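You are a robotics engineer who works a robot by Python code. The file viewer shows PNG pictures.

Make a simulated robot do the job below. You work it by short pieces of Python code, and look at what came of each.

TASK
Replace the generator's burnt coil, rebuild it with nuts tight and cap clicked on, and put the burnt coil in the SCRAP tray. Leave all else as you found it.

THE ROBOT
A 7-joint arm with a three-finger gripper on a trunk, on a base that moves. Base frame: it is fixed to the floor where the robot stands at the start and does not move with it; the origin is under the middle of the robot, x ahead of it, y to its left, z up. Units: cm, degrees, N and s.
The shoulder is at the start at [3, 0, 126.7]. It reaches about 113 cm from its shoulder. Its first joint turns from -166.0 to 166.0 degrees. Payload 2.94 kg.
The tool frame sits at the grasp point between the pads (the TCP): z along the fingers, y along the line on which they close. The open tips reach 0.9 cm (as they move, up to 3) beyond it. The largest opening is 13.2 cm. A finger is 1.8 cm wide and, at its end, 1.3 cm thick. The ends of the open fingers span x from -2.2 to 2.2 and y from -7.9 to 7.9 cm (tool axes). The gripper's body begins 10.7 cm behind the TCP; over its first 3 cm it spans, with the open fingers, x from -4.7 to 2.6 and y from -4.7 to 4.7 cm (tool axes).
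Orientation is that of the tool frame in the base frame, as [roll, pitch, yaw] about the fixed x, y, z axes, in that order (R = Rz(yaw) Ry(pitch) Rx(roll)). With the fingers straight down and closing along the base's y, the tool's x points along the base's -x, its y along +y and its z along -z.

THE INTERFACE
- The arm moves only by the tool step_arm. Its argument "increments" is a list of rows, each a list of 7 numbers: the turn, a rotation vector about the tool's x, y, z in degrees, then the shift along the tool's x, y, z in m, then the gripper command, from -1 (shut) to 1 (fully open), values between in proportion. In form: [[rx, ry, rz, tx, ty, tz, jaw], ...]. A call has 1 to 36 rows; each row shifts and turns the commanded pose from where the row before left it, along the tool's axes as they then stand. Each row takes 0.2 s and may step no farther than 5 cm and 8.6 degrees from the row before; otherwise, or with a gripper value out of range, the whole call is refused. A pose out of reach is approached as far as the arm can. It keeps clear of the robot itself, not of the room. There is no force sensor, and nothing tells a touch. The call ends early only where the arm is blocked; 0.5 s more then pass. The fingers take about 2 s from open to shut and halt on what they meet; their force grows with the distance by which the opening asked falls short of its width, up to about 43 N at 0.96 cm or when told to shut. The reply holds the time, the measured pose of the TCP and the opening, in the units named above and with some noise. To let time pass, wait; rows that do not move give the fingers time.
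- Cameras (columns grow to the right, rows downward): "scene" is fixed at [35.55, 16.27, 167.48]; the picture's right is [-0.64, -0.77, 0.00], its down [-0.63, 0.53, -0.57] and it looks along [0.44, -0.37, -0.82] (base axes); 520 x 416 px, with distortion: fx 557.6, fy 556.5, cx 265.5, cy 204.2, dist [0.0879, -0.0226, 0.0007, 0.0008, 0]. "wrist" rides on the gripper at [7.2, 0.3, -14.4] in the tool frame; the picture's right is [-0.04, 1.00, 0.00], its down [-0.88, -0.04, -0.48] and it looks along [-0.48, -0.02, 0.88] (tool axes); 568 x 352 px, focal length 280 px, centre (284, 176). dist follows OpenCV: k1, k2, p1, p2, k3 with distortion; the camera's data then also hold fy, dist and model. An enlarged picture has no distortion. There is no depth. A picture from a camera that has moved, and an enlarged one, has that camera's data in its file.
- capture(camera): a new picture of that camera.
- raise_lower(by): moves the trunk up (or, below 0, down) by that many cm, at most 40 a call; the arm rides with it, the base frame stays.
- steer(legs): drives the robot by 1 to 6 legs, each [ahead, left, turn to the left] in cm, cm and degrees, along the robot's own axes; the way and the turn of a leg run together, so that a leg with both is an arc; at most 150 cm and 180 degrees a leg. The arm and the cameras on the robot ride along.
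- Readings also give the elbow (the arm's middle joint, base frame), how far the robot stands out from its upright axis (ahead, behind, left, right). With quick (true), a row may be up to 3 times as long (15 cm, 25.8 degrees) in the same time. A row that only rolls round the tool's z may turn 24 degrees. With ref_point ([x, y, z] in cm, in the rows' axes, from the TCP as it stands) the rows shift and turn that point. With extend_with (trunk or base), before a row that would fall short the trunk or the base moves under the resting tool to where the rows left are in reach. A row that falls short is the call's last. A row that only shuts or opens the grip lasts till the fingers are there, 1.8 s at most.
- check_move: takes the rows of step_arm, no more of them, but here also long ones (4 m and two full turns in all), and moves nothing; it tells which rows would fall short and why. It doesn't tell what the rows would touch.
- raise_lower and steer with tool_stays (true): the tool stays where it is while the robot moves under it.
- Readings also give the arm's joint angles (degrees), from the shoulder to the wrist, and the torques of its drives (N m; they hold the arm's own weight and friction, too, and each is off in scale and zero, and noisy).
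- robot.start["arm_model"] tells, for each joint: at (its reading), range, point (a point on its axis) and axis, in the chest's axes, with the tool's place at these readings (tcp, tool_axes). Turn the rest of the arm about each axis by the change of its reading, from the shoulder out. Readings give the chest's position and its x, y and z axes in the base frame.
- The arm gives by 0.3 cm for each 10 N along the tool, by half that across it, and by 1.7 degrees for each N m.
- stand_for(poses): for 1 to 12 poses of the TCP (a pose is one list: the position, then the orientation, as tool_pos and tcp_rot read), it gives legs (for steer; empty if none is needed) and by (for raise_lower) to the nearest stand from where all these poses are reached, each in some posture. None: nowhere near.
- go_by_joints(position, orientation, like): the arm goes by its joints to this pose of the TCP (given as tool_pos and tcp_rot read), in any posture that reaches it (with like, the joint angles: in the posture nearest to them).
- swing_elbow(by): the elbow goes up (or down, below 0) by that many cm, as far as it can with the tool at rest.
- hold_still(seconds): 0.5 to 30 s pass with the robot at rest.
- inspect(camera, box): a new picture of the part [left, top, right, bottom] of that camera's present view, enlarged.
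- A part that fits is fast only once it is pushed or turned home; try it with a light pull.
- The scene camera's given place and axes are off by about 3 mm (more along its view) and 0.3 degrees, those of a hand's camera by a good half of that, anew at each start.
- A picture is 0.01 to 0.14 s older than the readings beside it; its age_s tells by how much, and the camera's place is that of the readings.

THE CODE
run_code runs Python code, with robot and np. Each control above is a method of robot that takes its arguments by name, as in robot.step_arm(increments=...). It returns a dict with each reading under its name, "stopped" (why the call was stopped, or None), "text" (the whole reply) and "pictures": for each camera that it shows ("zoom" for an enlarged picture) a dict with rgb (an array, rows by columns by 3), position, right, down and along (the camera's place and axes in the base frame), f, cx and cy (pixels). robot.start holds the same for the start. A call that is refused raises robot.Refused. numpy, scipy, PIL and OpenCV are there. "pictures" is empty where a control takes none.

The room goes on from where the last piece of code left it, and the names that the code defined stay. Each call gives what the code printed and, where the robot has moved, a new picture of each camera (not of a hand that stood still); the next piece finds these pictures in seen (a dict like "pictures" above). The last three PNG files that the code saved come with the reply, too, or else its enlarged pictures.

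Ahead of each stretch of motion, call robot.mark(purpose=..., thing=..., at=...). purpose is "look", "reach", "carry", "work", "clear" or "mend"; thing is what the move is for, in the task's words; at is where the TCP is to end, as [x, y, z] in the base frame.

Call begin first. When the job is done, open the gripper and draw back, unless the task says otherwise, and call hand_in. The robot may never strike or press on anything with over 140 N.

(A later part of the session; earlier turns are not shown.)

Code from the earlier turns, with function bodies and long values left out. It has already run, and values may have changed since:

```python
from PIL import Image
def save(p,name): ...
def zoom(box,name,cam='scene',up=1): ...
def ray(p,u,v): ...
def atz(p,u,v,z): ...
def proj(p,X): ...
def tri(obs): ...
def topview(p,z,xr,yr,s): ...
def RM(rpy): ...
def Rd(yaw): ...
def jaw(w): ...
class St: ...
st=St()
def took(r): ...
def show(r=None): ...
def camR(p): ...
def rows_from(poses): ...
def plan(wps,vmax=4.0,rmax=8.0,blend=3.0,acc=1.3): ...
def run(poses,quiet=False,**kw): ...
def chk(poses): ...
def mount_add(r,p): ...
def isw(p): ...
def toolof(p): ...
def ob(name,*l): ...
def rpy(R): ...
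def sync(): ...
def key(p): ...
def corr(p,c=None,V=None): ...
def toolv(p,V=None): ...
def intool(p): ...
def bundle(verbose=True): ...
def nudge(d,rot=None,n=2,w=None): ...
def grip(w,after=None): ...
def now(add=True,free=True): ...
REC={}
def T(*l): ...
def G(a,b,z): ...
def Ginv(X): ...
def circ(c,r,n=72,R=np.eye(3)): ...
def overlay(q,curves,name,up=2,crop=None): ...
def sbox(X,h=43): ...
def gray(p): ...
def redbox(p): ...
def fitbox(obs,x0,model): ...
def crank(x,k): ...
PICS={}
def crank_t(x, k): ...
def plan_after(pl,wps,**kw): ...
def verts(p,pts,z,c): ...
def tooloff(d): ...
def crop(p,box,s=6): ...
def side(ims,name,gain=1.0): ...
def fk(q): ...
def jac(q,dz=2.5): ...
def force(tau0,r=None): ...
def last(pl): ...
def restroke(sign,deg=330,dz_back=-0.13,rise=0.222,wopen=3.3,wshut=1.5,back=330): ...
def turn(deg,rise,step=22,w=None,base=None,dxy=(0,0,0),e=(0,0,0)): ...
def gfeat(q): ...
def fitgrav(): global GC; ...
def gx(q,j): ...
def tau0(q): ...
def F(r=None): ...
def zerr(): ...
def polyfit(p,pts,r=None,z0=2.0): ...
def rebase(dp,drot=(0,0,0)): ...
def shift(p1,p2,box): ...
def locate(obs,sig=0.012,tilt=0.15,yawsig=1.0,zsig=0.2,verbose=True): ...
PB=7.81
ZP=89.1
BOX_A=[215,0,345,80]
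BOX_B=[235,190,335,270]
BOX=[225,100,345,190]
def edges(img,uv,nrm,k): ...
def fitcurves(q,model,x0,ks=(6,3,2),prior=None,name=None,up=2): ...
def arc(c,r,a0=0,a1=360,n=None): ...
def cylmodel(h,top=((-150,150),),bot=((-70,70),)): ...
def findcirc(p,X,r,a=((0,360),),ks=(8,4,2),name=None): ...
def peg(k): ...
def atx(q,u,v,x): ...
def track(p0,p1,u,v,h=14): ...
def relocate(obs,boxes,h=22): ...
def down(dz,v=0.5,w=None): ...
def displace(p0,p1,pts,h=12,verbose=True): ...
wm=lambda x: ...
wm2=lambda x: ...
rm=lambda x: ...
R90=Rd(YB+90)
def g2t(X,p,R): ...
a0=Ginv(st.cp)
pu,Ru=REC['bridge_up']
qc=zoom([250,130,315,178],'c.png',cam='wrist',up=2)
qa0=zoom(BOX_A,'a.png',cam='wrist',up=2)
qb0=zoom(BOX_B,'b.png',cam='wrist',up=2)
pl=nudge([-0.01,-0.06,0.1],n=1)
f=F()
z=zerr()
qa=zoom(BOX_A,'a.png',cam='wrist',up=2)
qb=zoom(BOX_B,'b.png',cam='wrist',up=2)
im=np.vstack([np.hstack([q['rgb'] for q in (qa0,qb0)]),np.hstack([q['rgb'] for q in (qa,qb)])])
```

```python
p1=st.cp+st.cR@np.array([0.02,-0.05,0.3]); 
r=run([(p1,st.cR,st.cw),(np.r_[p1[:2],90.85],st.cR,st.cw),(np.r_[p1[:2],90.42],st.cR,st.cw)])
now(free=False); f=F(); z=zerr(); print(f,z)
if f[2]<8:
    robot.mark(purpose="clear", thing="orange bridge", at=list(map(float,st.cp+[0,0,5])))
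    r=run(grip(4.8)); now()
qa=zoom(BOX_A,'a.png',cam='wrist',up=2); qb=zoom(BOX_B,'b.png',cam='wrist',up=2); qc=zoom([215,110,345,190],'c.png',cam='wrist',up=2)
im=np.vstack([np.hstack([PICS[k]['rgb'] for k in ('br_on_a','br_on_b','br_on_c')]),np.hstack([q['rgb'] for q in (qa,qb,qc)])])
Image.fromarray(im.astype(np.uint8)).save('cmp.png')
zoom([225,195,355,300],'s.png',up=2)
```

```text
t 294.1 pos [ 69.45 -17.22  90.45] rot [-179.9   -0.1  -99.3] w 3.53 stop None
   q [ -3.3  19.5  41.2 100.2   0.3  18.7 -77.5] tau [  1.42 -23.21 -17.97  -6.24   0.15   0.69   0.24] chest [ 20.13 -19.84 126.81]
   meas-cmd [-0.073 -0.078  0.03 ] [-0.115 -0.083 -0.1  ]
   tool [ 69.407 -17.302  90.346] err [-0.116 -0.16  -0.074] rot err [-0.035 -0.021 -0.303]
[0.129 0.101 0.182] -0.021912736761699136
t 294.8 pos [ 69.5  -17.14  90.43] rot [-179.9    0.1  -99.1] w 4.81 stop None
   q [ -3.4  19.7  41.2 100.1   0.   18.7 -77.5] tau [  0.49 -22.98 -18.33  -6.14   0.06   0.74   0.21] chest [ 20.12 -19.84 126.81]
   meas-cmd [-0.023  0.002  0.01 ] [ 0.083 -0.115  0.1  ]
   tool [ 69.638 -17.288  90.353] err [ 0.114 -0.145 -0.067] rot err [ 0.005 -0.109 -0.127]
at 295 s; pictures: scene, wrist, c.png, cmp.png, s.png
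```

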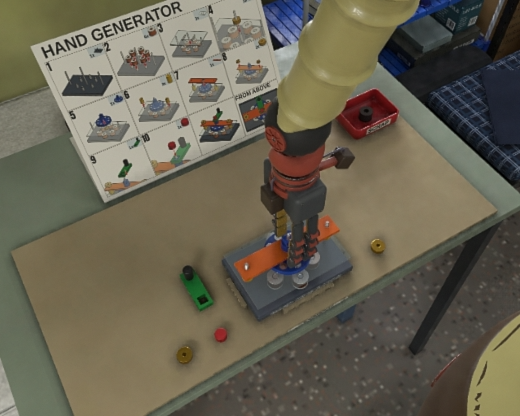

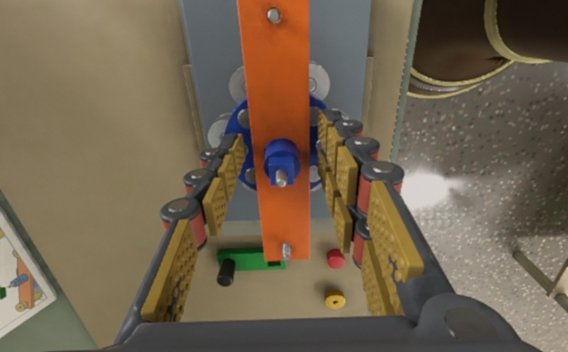

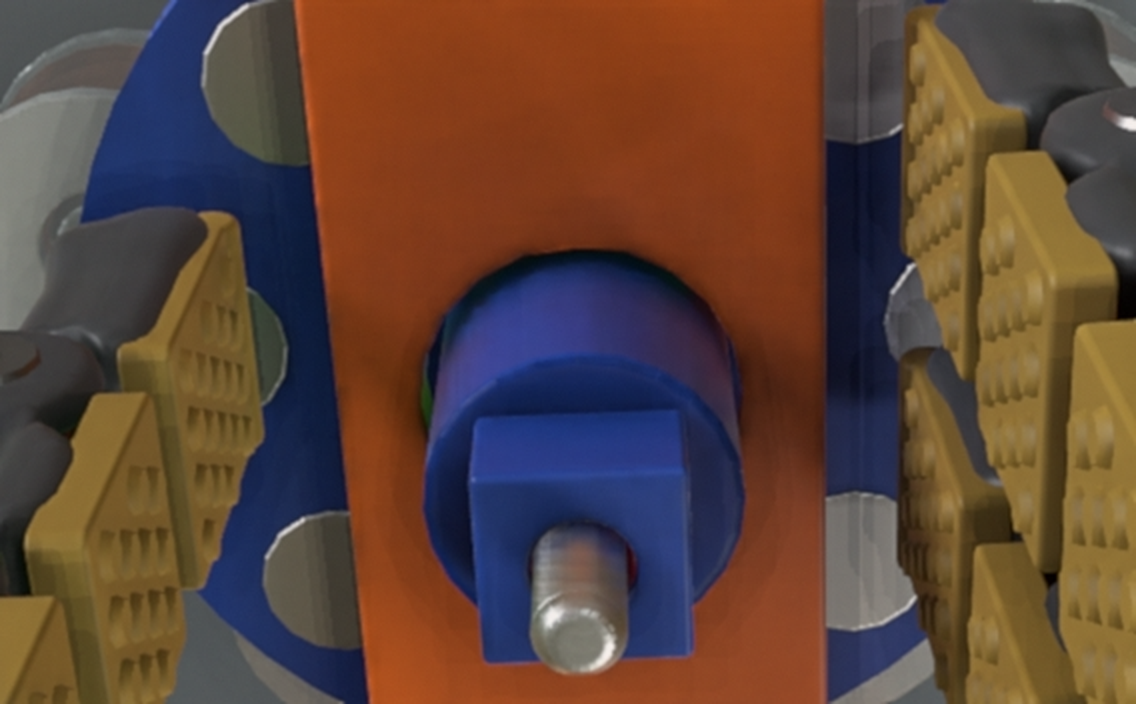

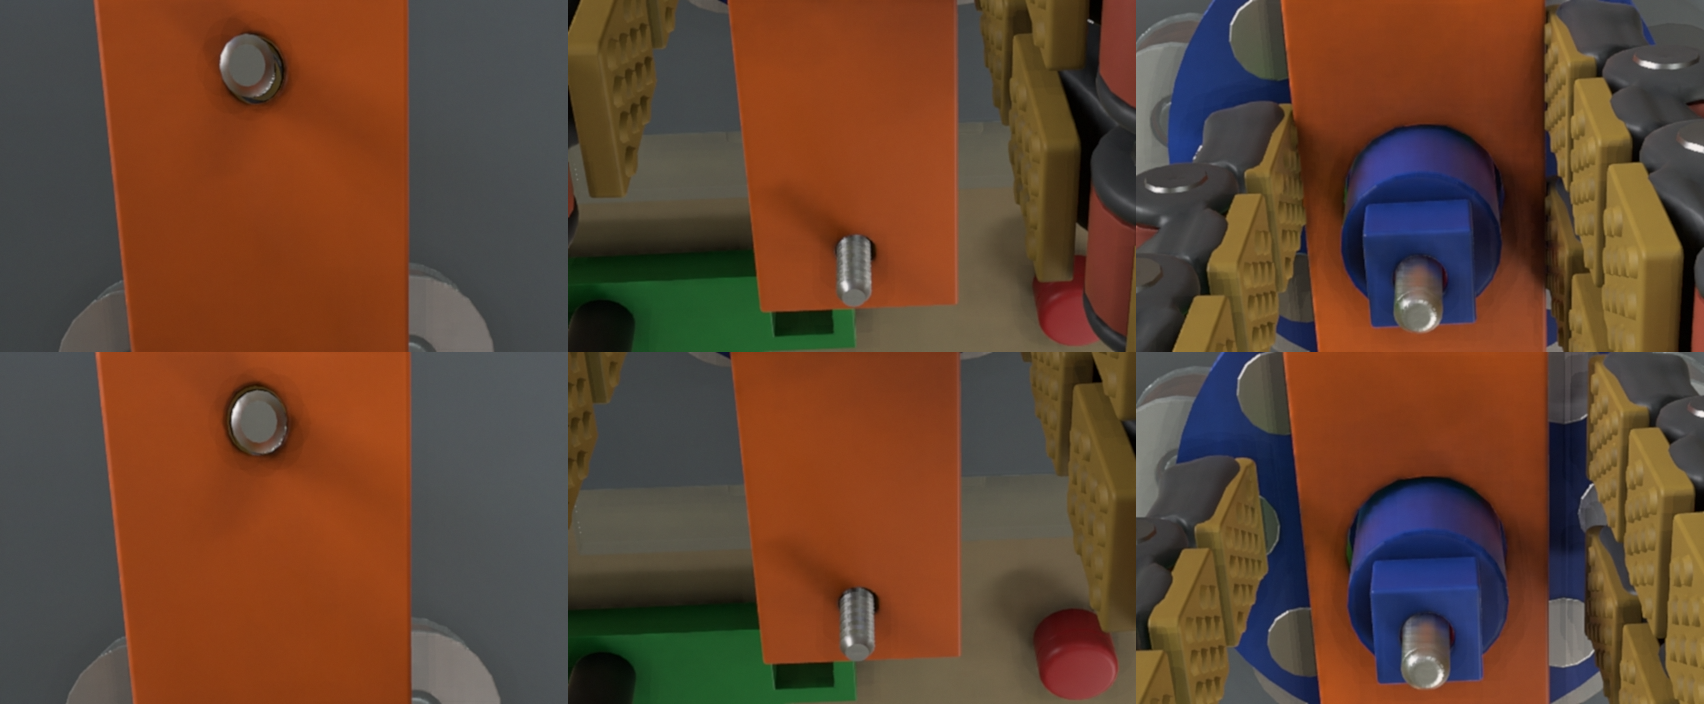

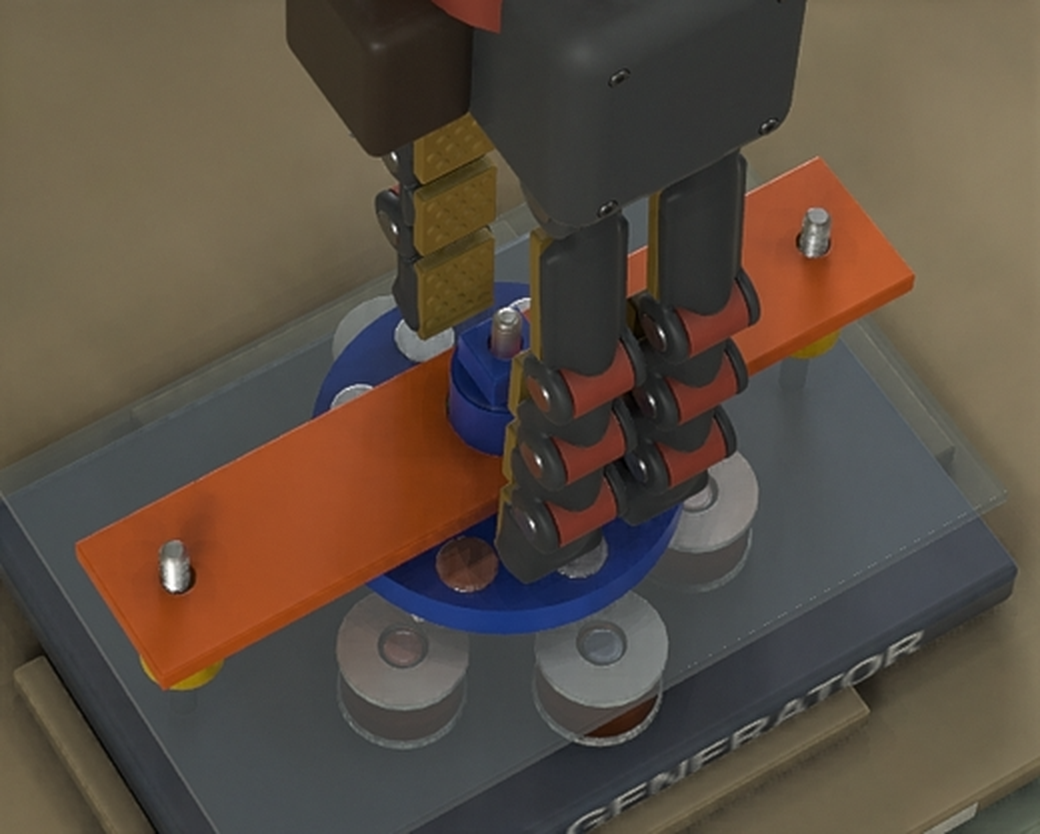

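```python
pn,Rn=REC['nutR_off']
robot.mark(purpose="reach", thing="right brass nut", at=list(map(float,pn)))
a0=Ginv(st.cp)
pl=plan([dict(p=G(a0[0],a0[1],95.6),R=R90,w=4.6,b=1.2),dict(p=np.r_[pn[:2],94.0],R=Rn,w=3.8,b=3),dict(p=np.r_[pn[:2],87.0],R=Rn,w=3.8,b=0.5),dict(p=np.r_[pn[:2],84.15],R=Rn,w=3.8,v=1.4)],rmax=8.5)
r=run(pl); now()
q=zoom(BOX,'a.png',cam='wrist',up=2)
side([PICS['nutR_dn']['rgb'],PICS['nutR_rel']['rgb'],q['rgb']],'cmp.png')
```

```text
t 298.3 pos [ 62.05 -31.79  83.99] rot [-179.9    0.   -69.8] w 3.8 stop None
   q [  16.7   22.    48.   102.     0.3    7.7 -127.2] tau [  1.   -20.91 -16.6   -4.8    0.25   0.85   0.19] chest [ 20.03 -20.09 126.75]
   meas-cmd [-0.004 -0.216 -0.16 ] [ 0.034 -0.094  0.2  ]
   tool [ 62.002 -31.897  84.06 ] err [-0.052 -0.323 -0.09 ] rot err [ 0.017 -0.063  0.012]
at 298 s; pictures: scene, wrist, a.png, cmp.png
```

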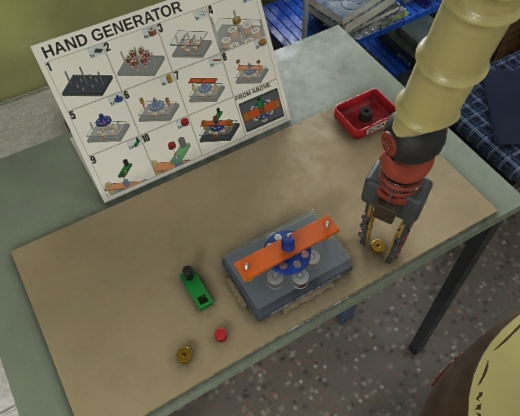

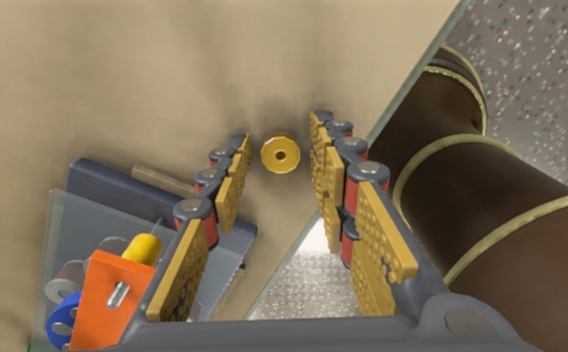

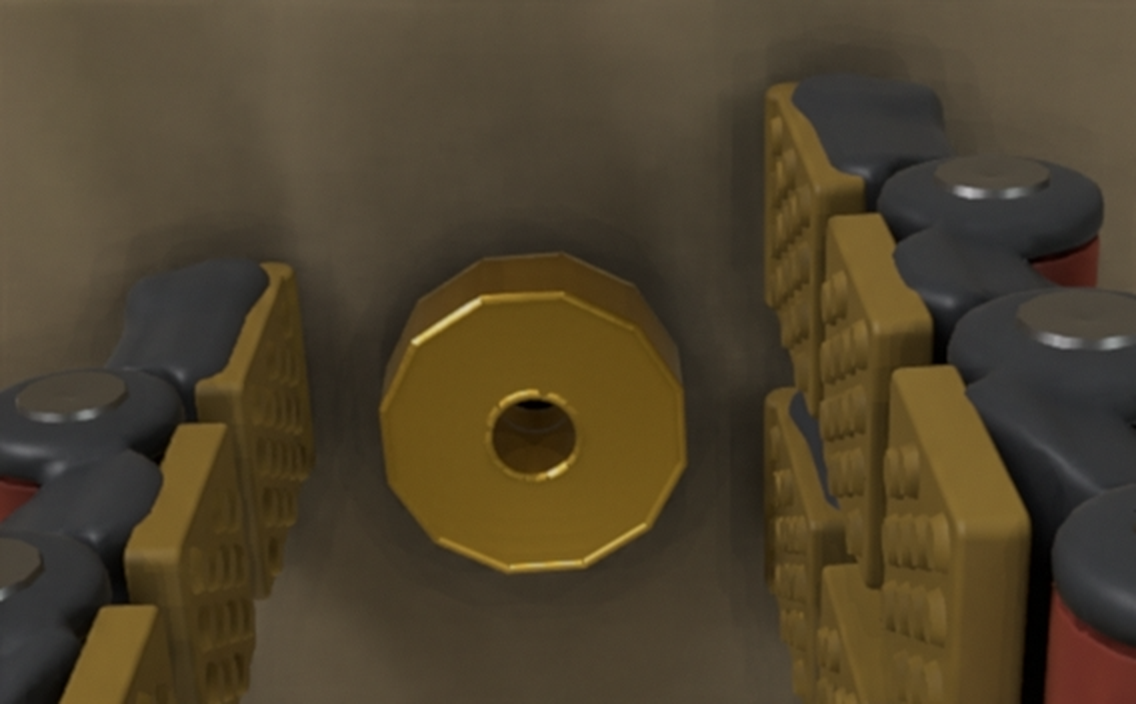

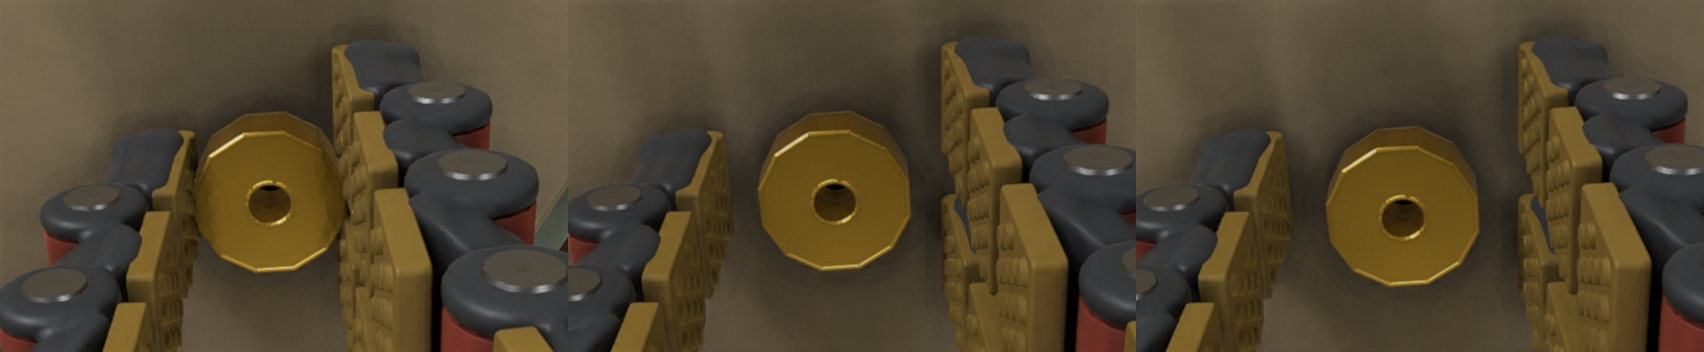

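```python
r=run(grip(1.3,nudge([-0.25,-0.03,0.05],n=1)))
q=zoom(BOX,'a.png',cam='wrist',up=2)
side([PICS['nutR_dn']['rgb'],q['rgb']],'cmp.png'); now(free=False); print(F())
pl=plan([dict(p=np.r_[st.cp[:2],94.0],R=st.cR,b=3),dict(p=G(0.08,-PB+0.1,94.0),R=Rd(338),b=0.5),dict(p=G(0.08,-PB+0.1,92.95),R=Rd(338),v=1)],rmax=8.5)
print(len(pl)); print(chk(pl))
```

```text
t 299.6 pos [ 61.85 -31.58  83.98] rot [180.   -0.1 -69.9] w 2.33 stop None
   q [  16.4   22.1   48.   102.     0.2    7.7 -126.7] tau [  1.51 -21.72 -16.57  -4.67   0.17   0.74   0.07] chest [ 20.04 -20.09 126.75]
   meas-cmd [-0.147 -0.252 -0.12 ] [-0.094 -0.034  0.1  ]
   tool [ 62.029 -31.64   83.861] err [ 0.032 -0.312 -0.239] rot err [-0.08   0.004  0.236]
[ 0.049 -0.341 -1.   ]
12
12 every row is in reach
None
at 300 s; pictures: scene, wrist, a.png, cmp.png
```

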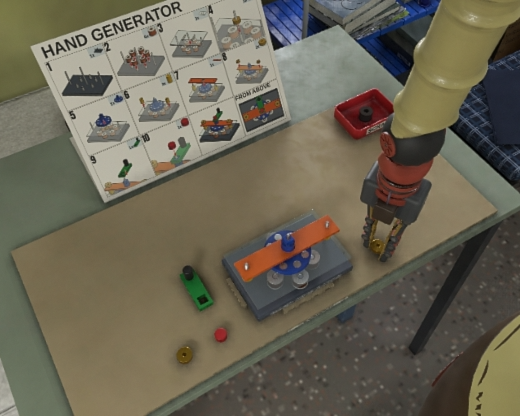

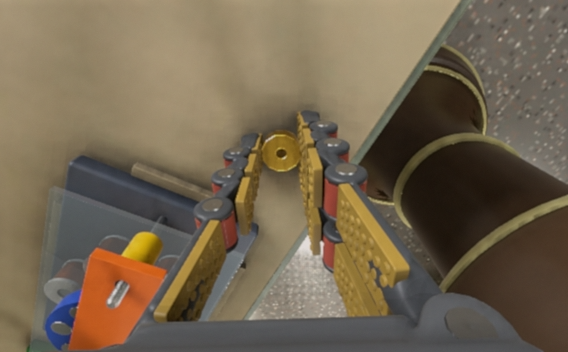

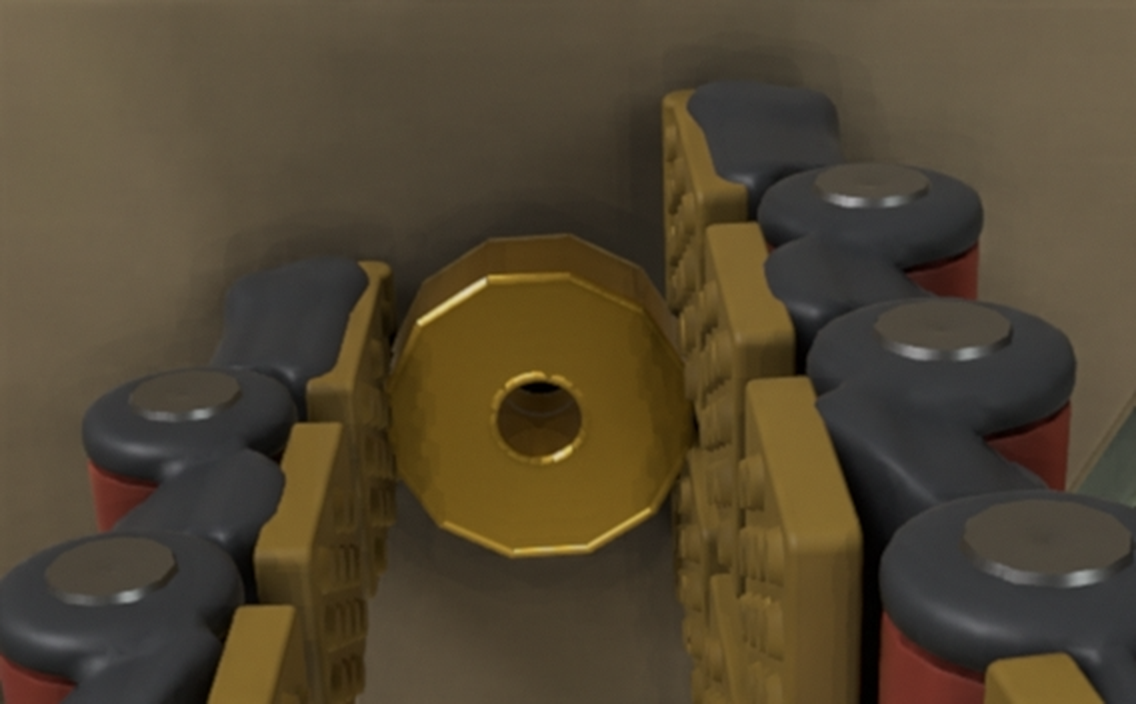

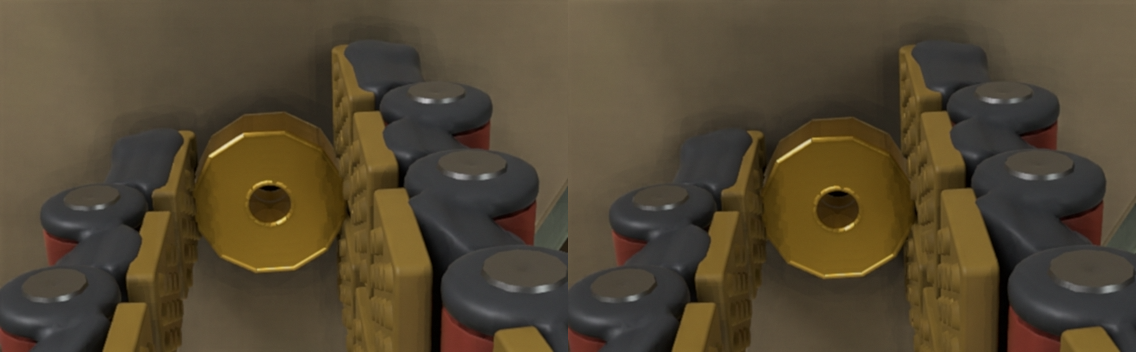

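```python
robot.mark(purpose="carry", thing="right brass nut", at=list(map(float,G(0.05,-PB+0.05,91.6))))
RN=Rd(338)
ph=G(0.08,-PB+0.1,94.6)-RN@np.array([0.7,0,0])
pl=plan([dict(p=np.r_[st.cp[:2],94.6],R=st.cR,b=3.5),dict(p=ph,R=RN,v=2.5)],rmax=8.5)
r=run(pl); now(); print(F())
qa=zoom([205,80,365,190],'a.png',cam='wrist',up=2)
qb=zoom([30,70,230,200],'b.png',cam='wrist',up=2)
```

```text
t 302.9 pos [ 67.49 -24.07  94.49] rot [-179.9   -0.1  -22.1] w 2.33 stop None
   q [   5.4   13.3   40.8  104.5    0.3   21.1 -163.6] tau [  1.02 -21.3  -17.57  -7.14   0.14   0.69   0.12] chest [ 20.02 -19.89 126.84]
   meas-cmd [-0.206  0.004 -0.11 ] [ 0.055 -0.13  -0.1  ]
   tool [ 67.611 -24.215  94.342] err [-0.085 -0.141 -0.258] rot err [ 0.09  -0.025 -0.021]
[0.063 0.114 0.438]
at 303 s; pictures: scene, wrist, a.png, b.png
```

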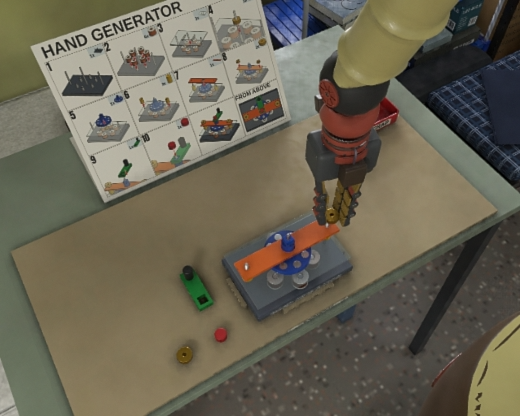

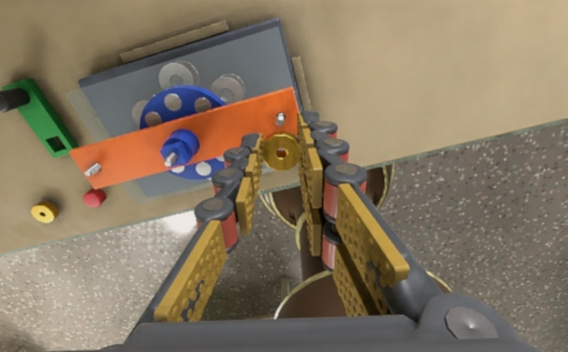

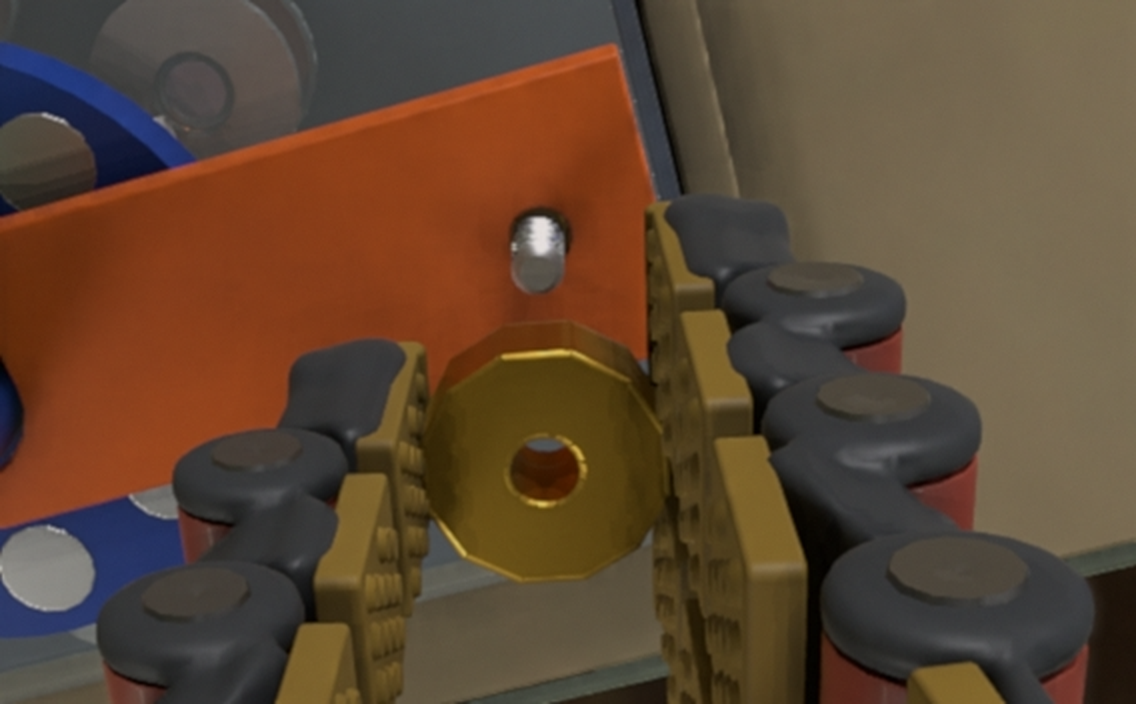

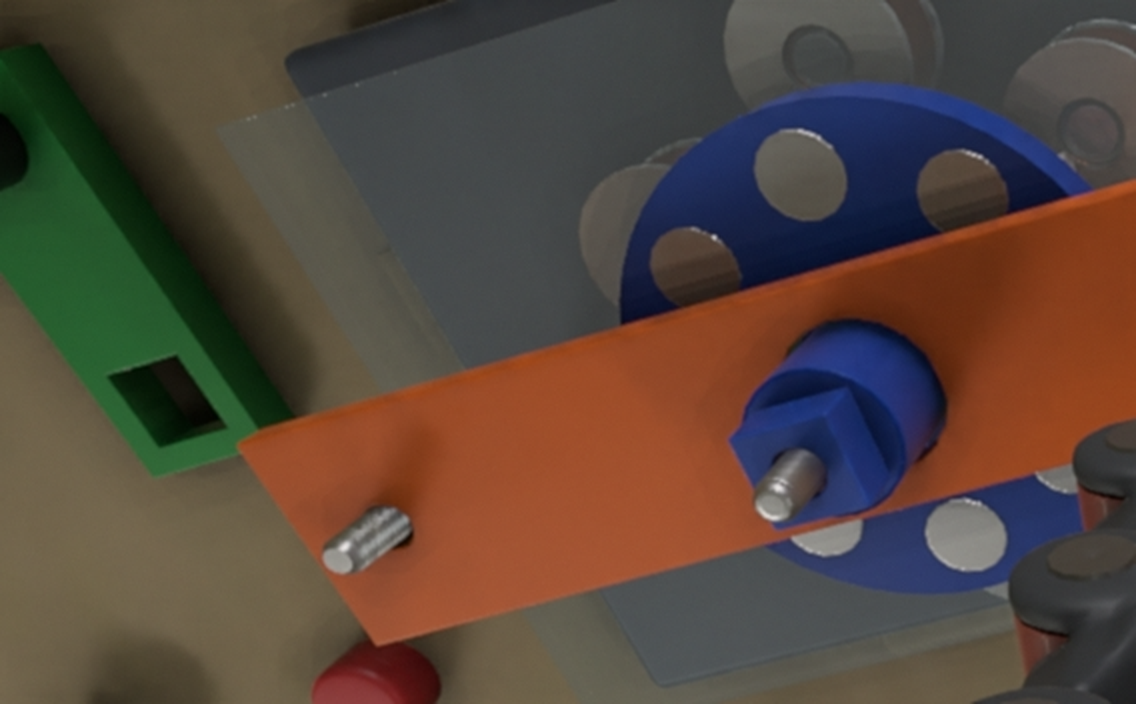

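```python
obs=[(qa,538,272,(0,-PB,ZP)),(qb,339,560,(0,PB,ZP))]
p,R=locate(obs)
tg=R.T@(np.array([0,-PB,ZP])-p); print('post top in tool',tg)
qi=intool(qb)
X=atz(qi,770/2,506/2,(R.T@(np.array([0,0,91.5])-p))[2]); print('shaft at 91.5',p+R@X)
for nm,(u,v) in dict(F=(818,58),FR=(1091,131)).items():
    X=atz(qi,u/2,v/2,(R.T@(np.array([3,0,84.29])-p))[2]); print(nm,p+R@X, Ginv(peg(nm)) if np.linalg.norm(np.array(peg(nm))[:2])>20 else peg(nm))
qn=zoom(BOX,'n.png',cam='wrist',up=2)
def nutmodel(x):
    a=np.radians(x[3])+np.arange(13)*np.pi/6; V=np.stack([x[0]+1.25*np.cos(a),x[1]+1.25*np.sin(a),0*a+x[2]],1); out=[]
    for i in range(12):
        m=np.degrees((a[i]+a[i+1])/2)%360
        if 65<m<115 or 245<m<295: continue
        out.append(V[i]+np.linspace(.2,.8,6)[:,None]*(V[i+1]-V[i]))
        if m<50 or m>310: out.append(V[i]+[0,0,x[4]]+np.linspace(.2,.8,6)[:,None]*(V[i+1]-V[i]))
    return out
x,e=fitcurves(intool(qn),nutmodel,[-0.03,0.05,1.85,15,1.2],prior=[1,1,.3,5,.1],name='o.png'); print(x,e)
XN=x
```

```text
tool in generator [-0.839 -7.625 94.338] [-179.91     0.012  -12.745] corr [-0.175  0.083 -0.004 -0.002  0.002 -0.024] res [-0.  0.  0. -0.]
post top in tool [0.86  0.003 5.237]
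shaft at 91.5 [-0.001  0.065 91.5  ]
F [ 4.229  0.004 84.29 ] (np.float64(-4.21), np.float64(5.155763024410357e-16), 84.29)
FR [ 2.103 -3.631 84.284] (np.float64(-2.1050000000000018), np.float64(-3.6459669499324856), 84.29)
[ 0.035  0.051  1.655 12.889  0.757] 0.21646879001134067
at 303 s; pictures: n.png, o.png
```

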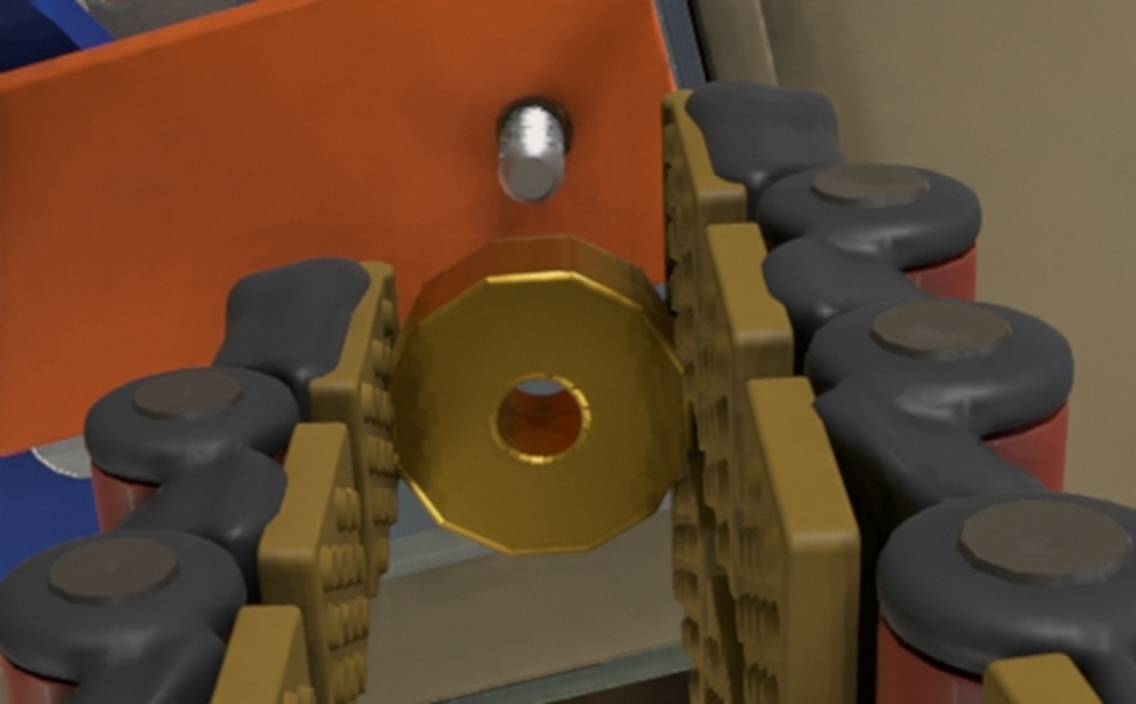

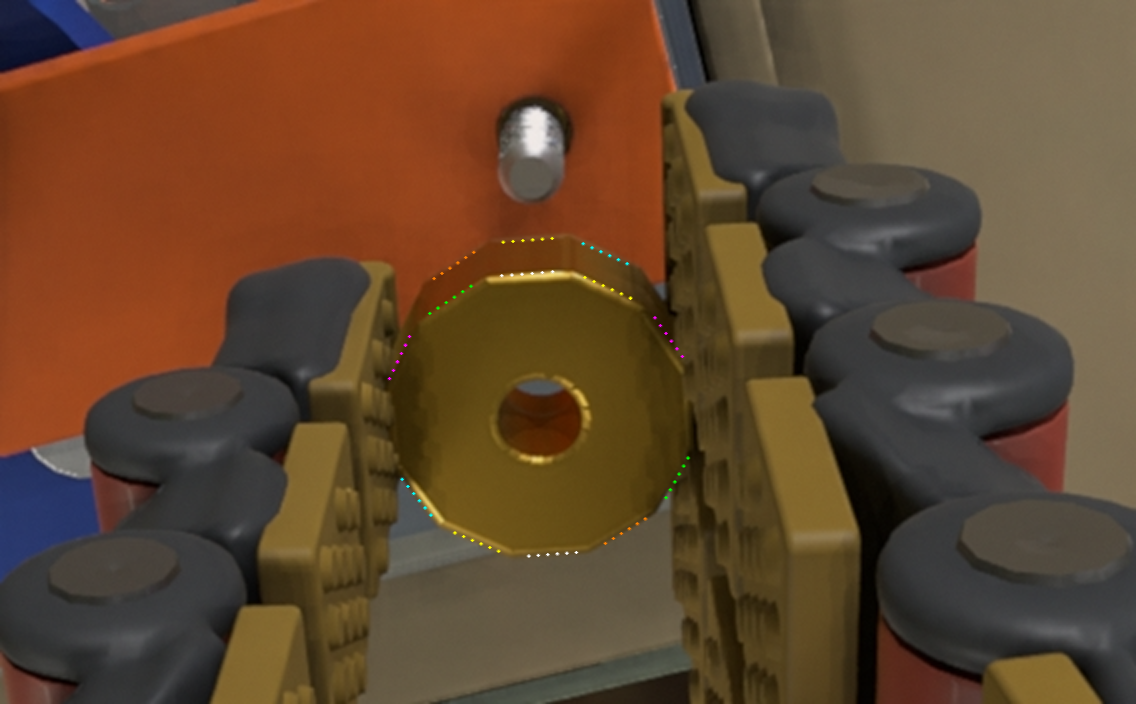

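```python
def toG(q,u,v,z,p,R):
    qi=intool(q); X=atz(qi,u/2,v/2,(R.T@(np.array([p[0],p[1],z])-p))[2])
    for _ in range(2):
        Y=p+R@X; X=atz(qi,u/2,v/2,X[2]+(Y[2]-z))
    return p+R@X
KP=dict(cornerFR=toG(qa,618,52,88.0,p,R),pegF=toG(qb,818,58,84.29,p,R),pegFR=toG(qb,1091,131,84.29,p,R),shaft=toG(qb,770,506,91.5,p,R),cornerBL=toG(qb,377,645,88.0,p,R),cornerFL=toG(qb,240,446,88.0,p,R))
print(KP)
qa1,qb1,p1,R1=qa,qb,p,R
d=np.array([0.86-0.0,0.003-0.05,1.88])
pl=[(st.cp+st.cR@(d*np.array(k)),st.cR,st.cw) for k in ([.45,.45,.3],[.9,.9,.7],[1,1,1])]
r=run(pl); now(); print(F())
qa=zoom([205,80,365,190],'a.png',cam='wrist',up=2)
qb=zoom([15,85,215,215],'b.png',cam='wrist',up=2)
```

```text
{'cornerFR': array([ 1.86 , -9.242, 88.   ]), 'pegF': array([ 4.229,  0.004, 84.29 ]), 'pegFR': array([ 2.104, -3.632, 84.29 ]), 'shaft': array([-0.001,  0.065, 91.5  ]), 'cornerBL': array([-1.825,  9.111, 88.   ]), 'cornerFL': array([ 1.703,  9.085, 88.   ])}
t 304.0 pos [ 68.34 -24.47  92.72] rot [-179.9   -0.2  -22.1] w 2.33 stop None
   q [   5.5   15.8   41.3  102.5    0.3   20.1 -163.7] tau [  1.44 -20.64 -18.8   -7.9    0.1    0.58   0.14] chest [ 20.02 -19.9  126.84]
   meas-cmd [-0.171 -0.117  0.   ] [ 0.018 -0.223 -0.1  ]
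   tool [ 68.348 -24.358  92.606] err [-0.163 -0.005 -0.114] rot err [ 0.086 -0.077 -0.092]
[-0.476  0.602  0.397]
at 304 s; pictures: scene, wrist, a.png, b.png
```

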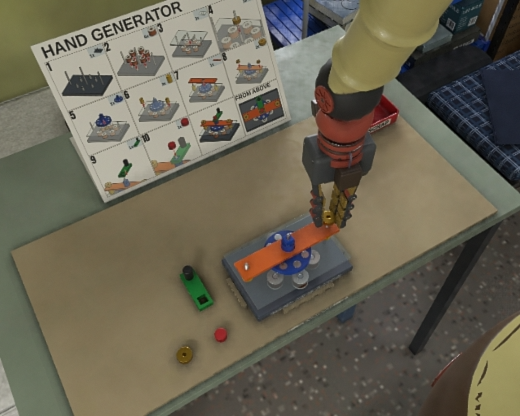

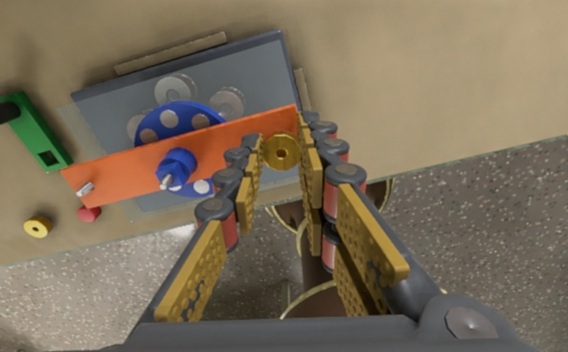

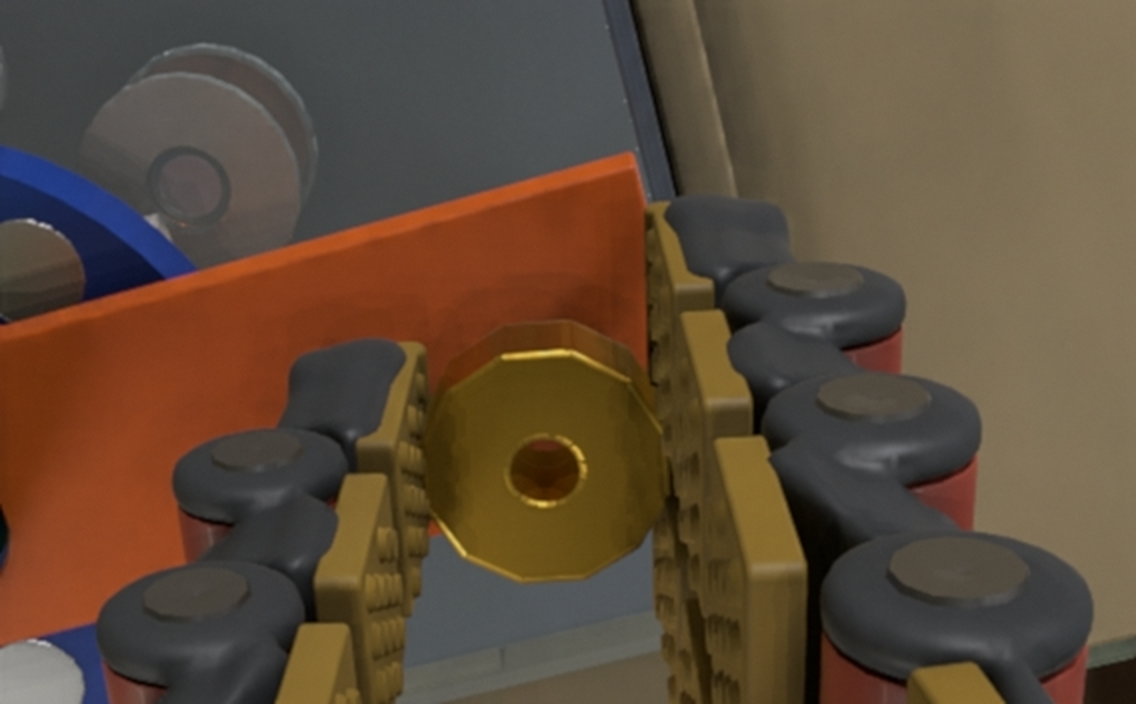

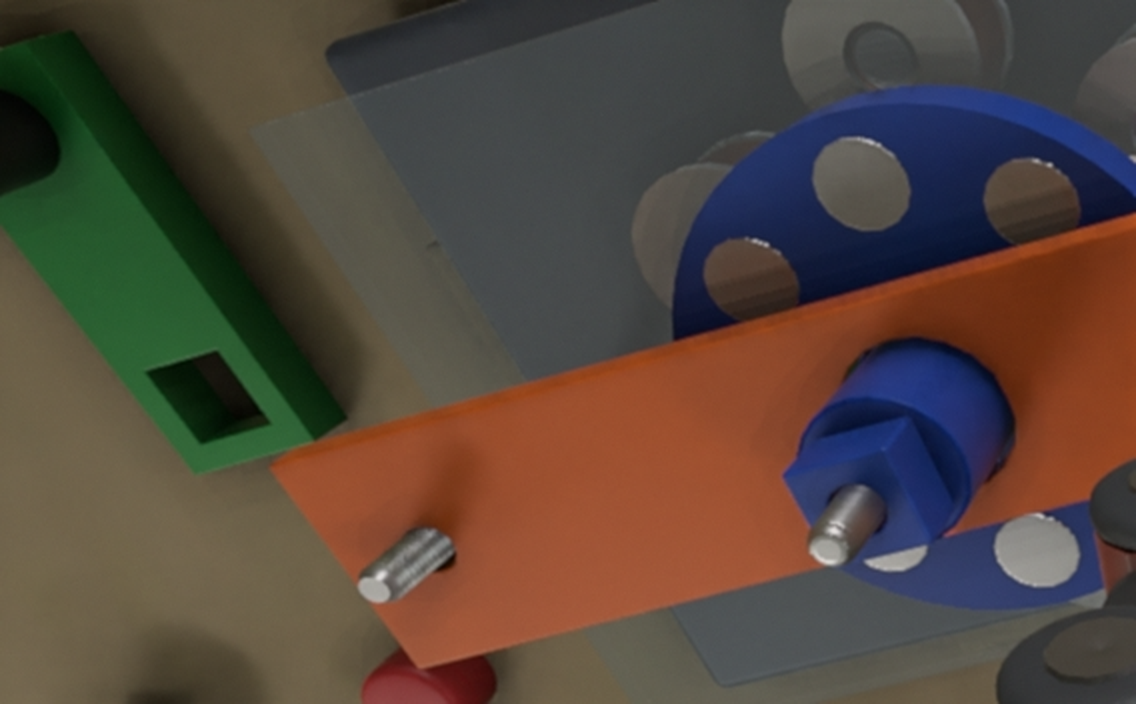

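```python
obs=[(qa,636,162,KP['cornerFR']),(qa,189,186,KP['pegFR']),(qb,881,56,KP['pegF']),(qb,374,589,(0,PB,ZP)),(qb,827,550,KP['shaft']),(qb,421,669,KP['cornerBL']),(qb,270,466,KP['cornerFL'])]
p,R=locate(obs)
tg=R.T@(np.array([0,-PB,ZP])-p); print('post top in tool',tg)
```

```text
tool in generator [-0.03  -7.68  92.653] [-179.975   -0.044  -12.748] corr [-0.117  0.051  0.047 -0.082  0.014  0.044] res [ 0.008  0.008 -0.002 -0.009 -0.    -0.014  0.02  -0.002 -0.013 -0.003
 -0.041 -0.005  0.027  0.023]
post top in tool [0.056 0.122 3.553]
at 304 s; pictures: none, as the robot has not moved
```

```python
pl=nudge([0.04,0.07,0.15],n=1)
r=run(pl+[(pl[-1][0]+np.array([0,0,-d]),pl[-1][1],pl[-1][2]) for d in (0.45,0.85)])
now(free=False); f=F(); z=zerr(); print(f,z,st.cp)
qn=zoom(BOX,'n.png',cam='wrist',up=2)
x,e=fitcurves(intool(qn),nutmodel,XN,prior=[1,1,.3,5,.1]); print(x,e)
```

```text
t 305.0 pos [ 68.44 -24.5   91.76] rot [-179.9   -0.1  -22.1] w 2.33 stop None
   q [   5.7   17.    41.7  101.7    0.5   19.3 -164.1] tau [  1.34 -21.45 -18.27  -7.07  -0.09   0.33   0.2 ] chest [ 20.04 -19.87 126.84]
   meas-cmd [-0.082 -0.067  0.04 ] [ 0.055 -0.13  -0.1  ]
   tool [ 68.587 -24.586  91.68 ] err [ 0.065 -0.153 -0.04 ] rot err [ 0.068 -0.12  -0.061]
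[-0.93  2.45  2.06] -0.00010744192572786915 [ 68.522 -24.433  91.72 ]
[ 0.014  0.05   1.705 13.667  0.873] 0.21408350755833
at 305 s; pictures: scene, wrist, n.png
```

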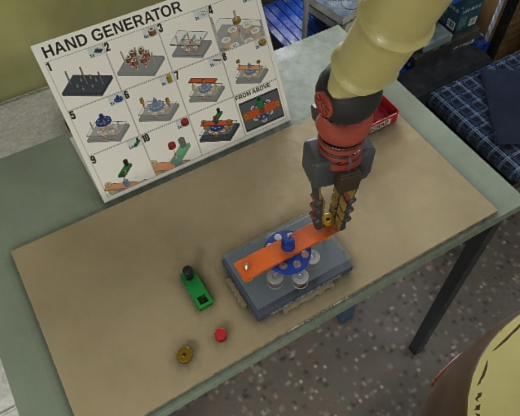

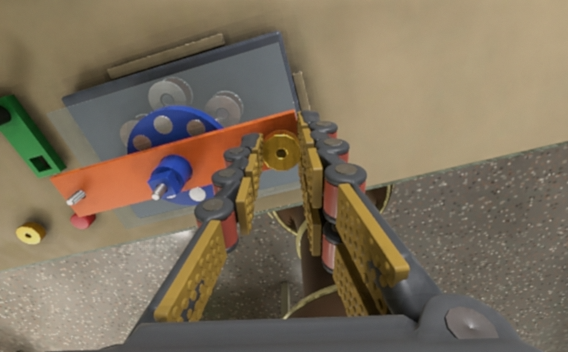

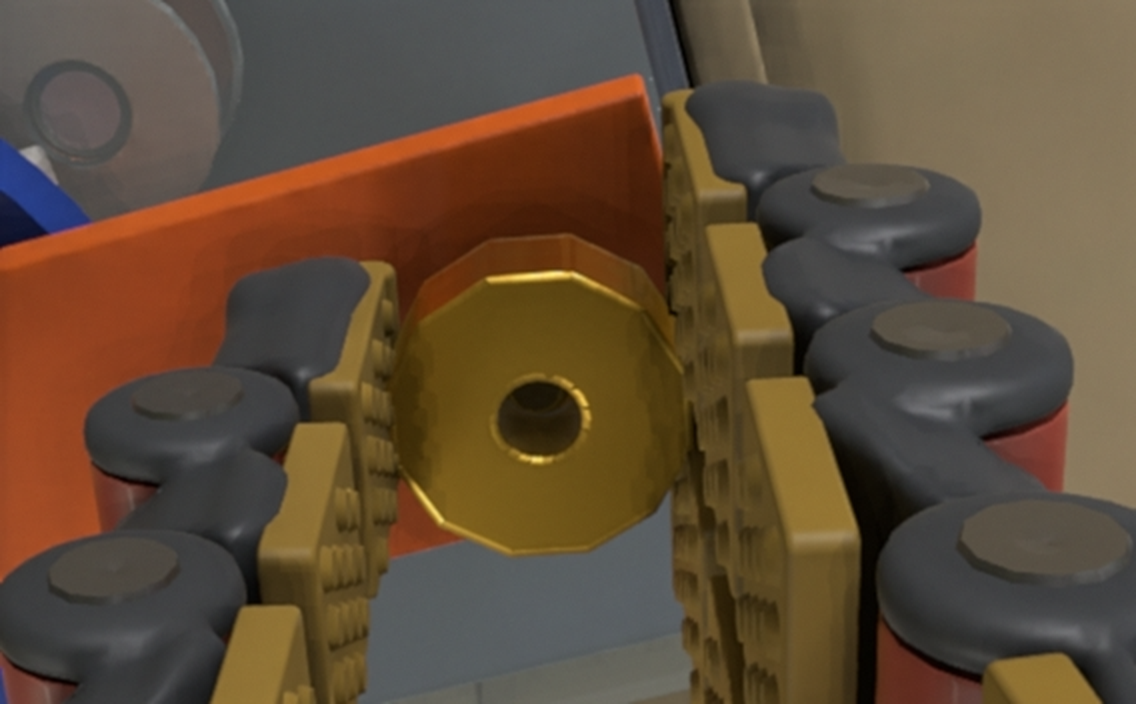

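```python
p1=st.cp+np.array([-0.01,0.03,-0.33])
r=run([((st.cp+p1)/2,st.cR,st.cw),(p1,st.cR,st.cw)])
now(free=False); f=F(); z=zerr(); print(f,z,st.cp)
qn=zoom(BOX,'n.png',cam='wrist',up=2)
x,e=fitcurves(intool(qn),nutmodel,XN,prior=[1,1,.3,5,.1]); print(x,e)
qb=zoom([5,95,205,225],'b.png',cam='wrist',up=2)
```

```text
t 305.5 pos [ 68.33 -24.44  91.6 ] rot [-179.9   -0.2  -22.1] w 2.33 stop None
   q [   5.7   17.3   41.8  101.5    0.3   19.1 -163.9] tau [  1.22 -21.08 -16.5   -6.47   0.25   0.43   0.16] chest [ 19.98 -19.88 126.85]
   meas-cmd [-0.182 -0.037  0.21 ] [ 0.018 -0.223 -0.1  ]
   tool [ 68.448 -24.503  91.4  ] err [-0.064 -0.101  0.01 ] rot err [ 0.098 -0.133 -0.015]
[-0.921 -0.799  4.487] 0.10996179093559277 [ 68.512 -24.403  91.39 ]
[ 0.018  0.049  1.684 13.467  0.87 ] 0.20921842601529728
at 306 s; pictures: scene, wrist, n.png, b.png
```

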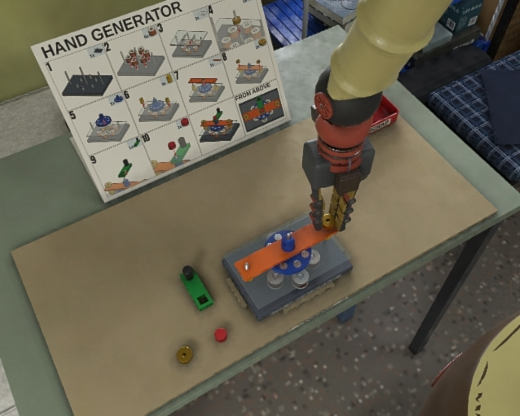

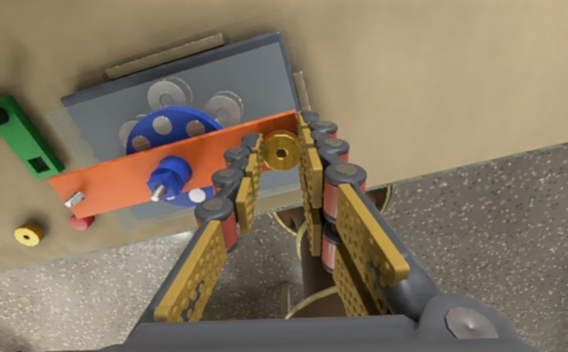

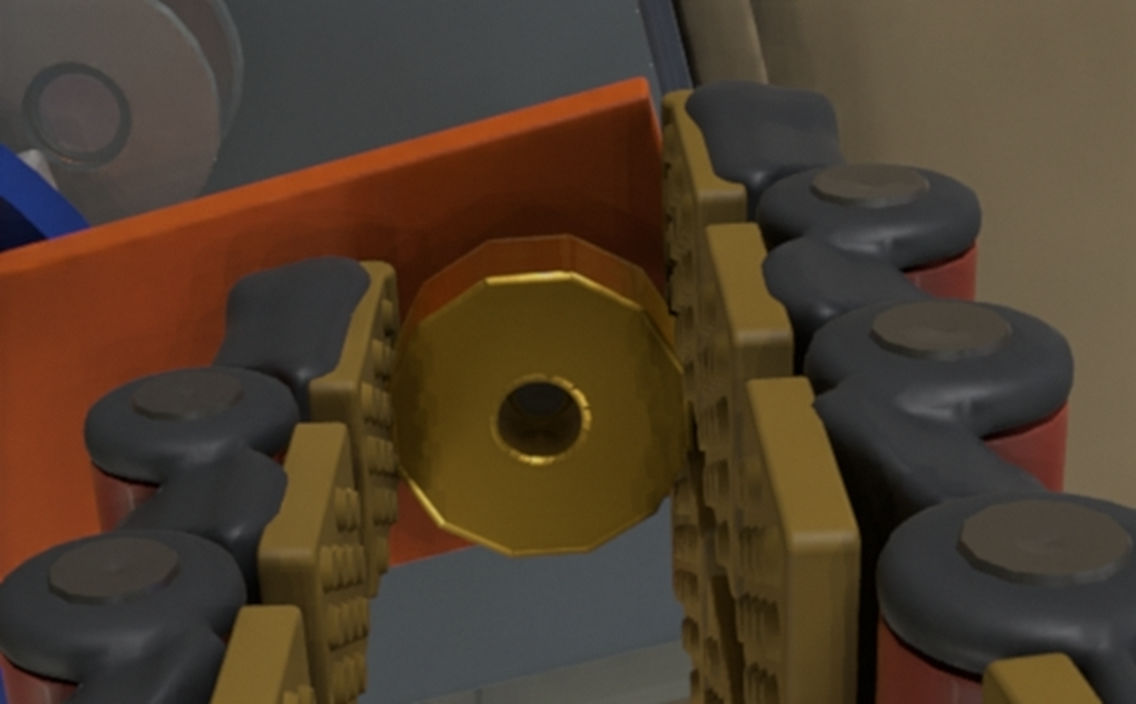

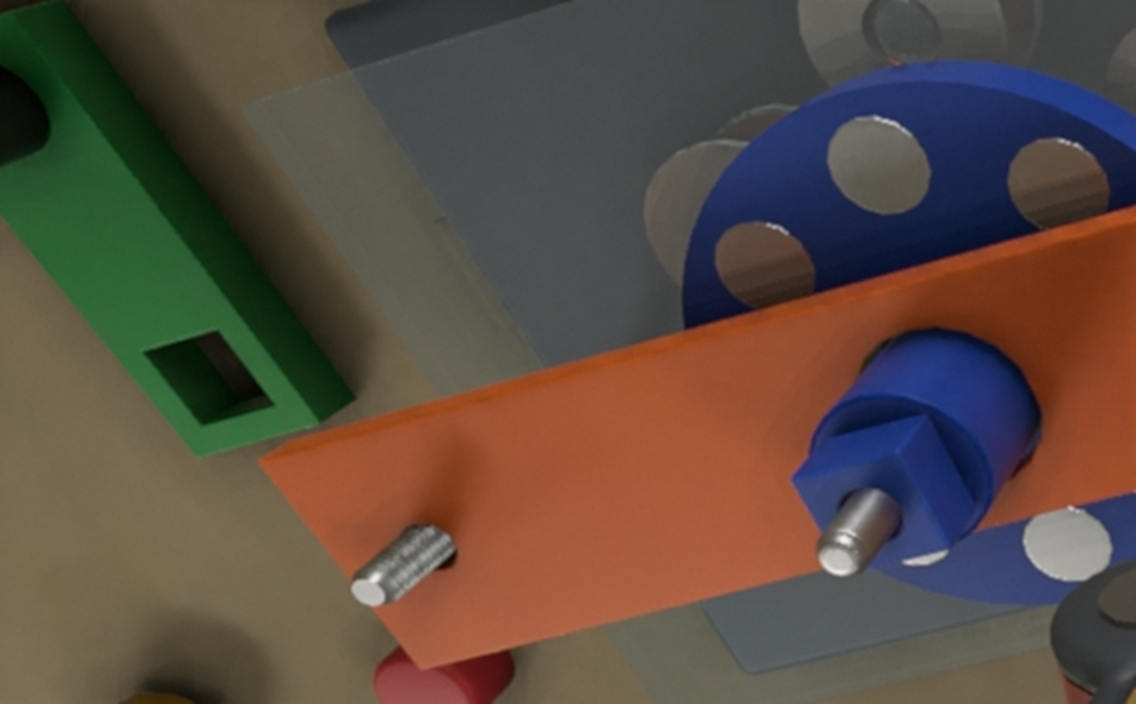

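```python
robot.mark(purpose="work", thing="right brass nut", at=list(map(float,G(0.05,-PB+0.05,91.2))))
pl=turn(-326,-0.09,step=23.4,e=(0.01,0.05,0))
r=run(pl); now(free=False); f=F(); z=zerr(); print(f,z,st.cp)
qn=zoom(BOX,'n.png',cam='wrist',up=2)
x,e=fitcurves(intool(qn),nutmodel,XN,prior=[1,1,.3,5,.1]); print(x,e)
qs=zoom(sbox(G(0,-PB,89),h=25),'s.png',up=2)
```

```text
t 308.9 pos [ 68.33 -24.42  91.55] rot [-179.9    0.    12. ] w 2.33 stop None
   q [  5.7  17.   42.7 100.8   0.6  19.3 161.6] tau [  3.57 -20.58 -18.18  -8.2   -0.44   0.06   0.2 ] chest [ 20.   -19.79 126.7 ]
   meas-cmd [-0.152 -0.014  0.25 ] [0.098 0.021 0.   ]
   tool [ 68.483 -24.446  91.265] err [ 0.    -0.04  -0.035] rot err [ 0.16  -0.01  -0.021]
[-1.618  6.272  3.785] 0.10770101433051593 [ 68.482 -24.406  91.3  ]
[-0.001  0.041  1.678 12.857  0.902] 0.1529991530042454
at 309 s; pictures: scene, wrist, n.png, s.png
```

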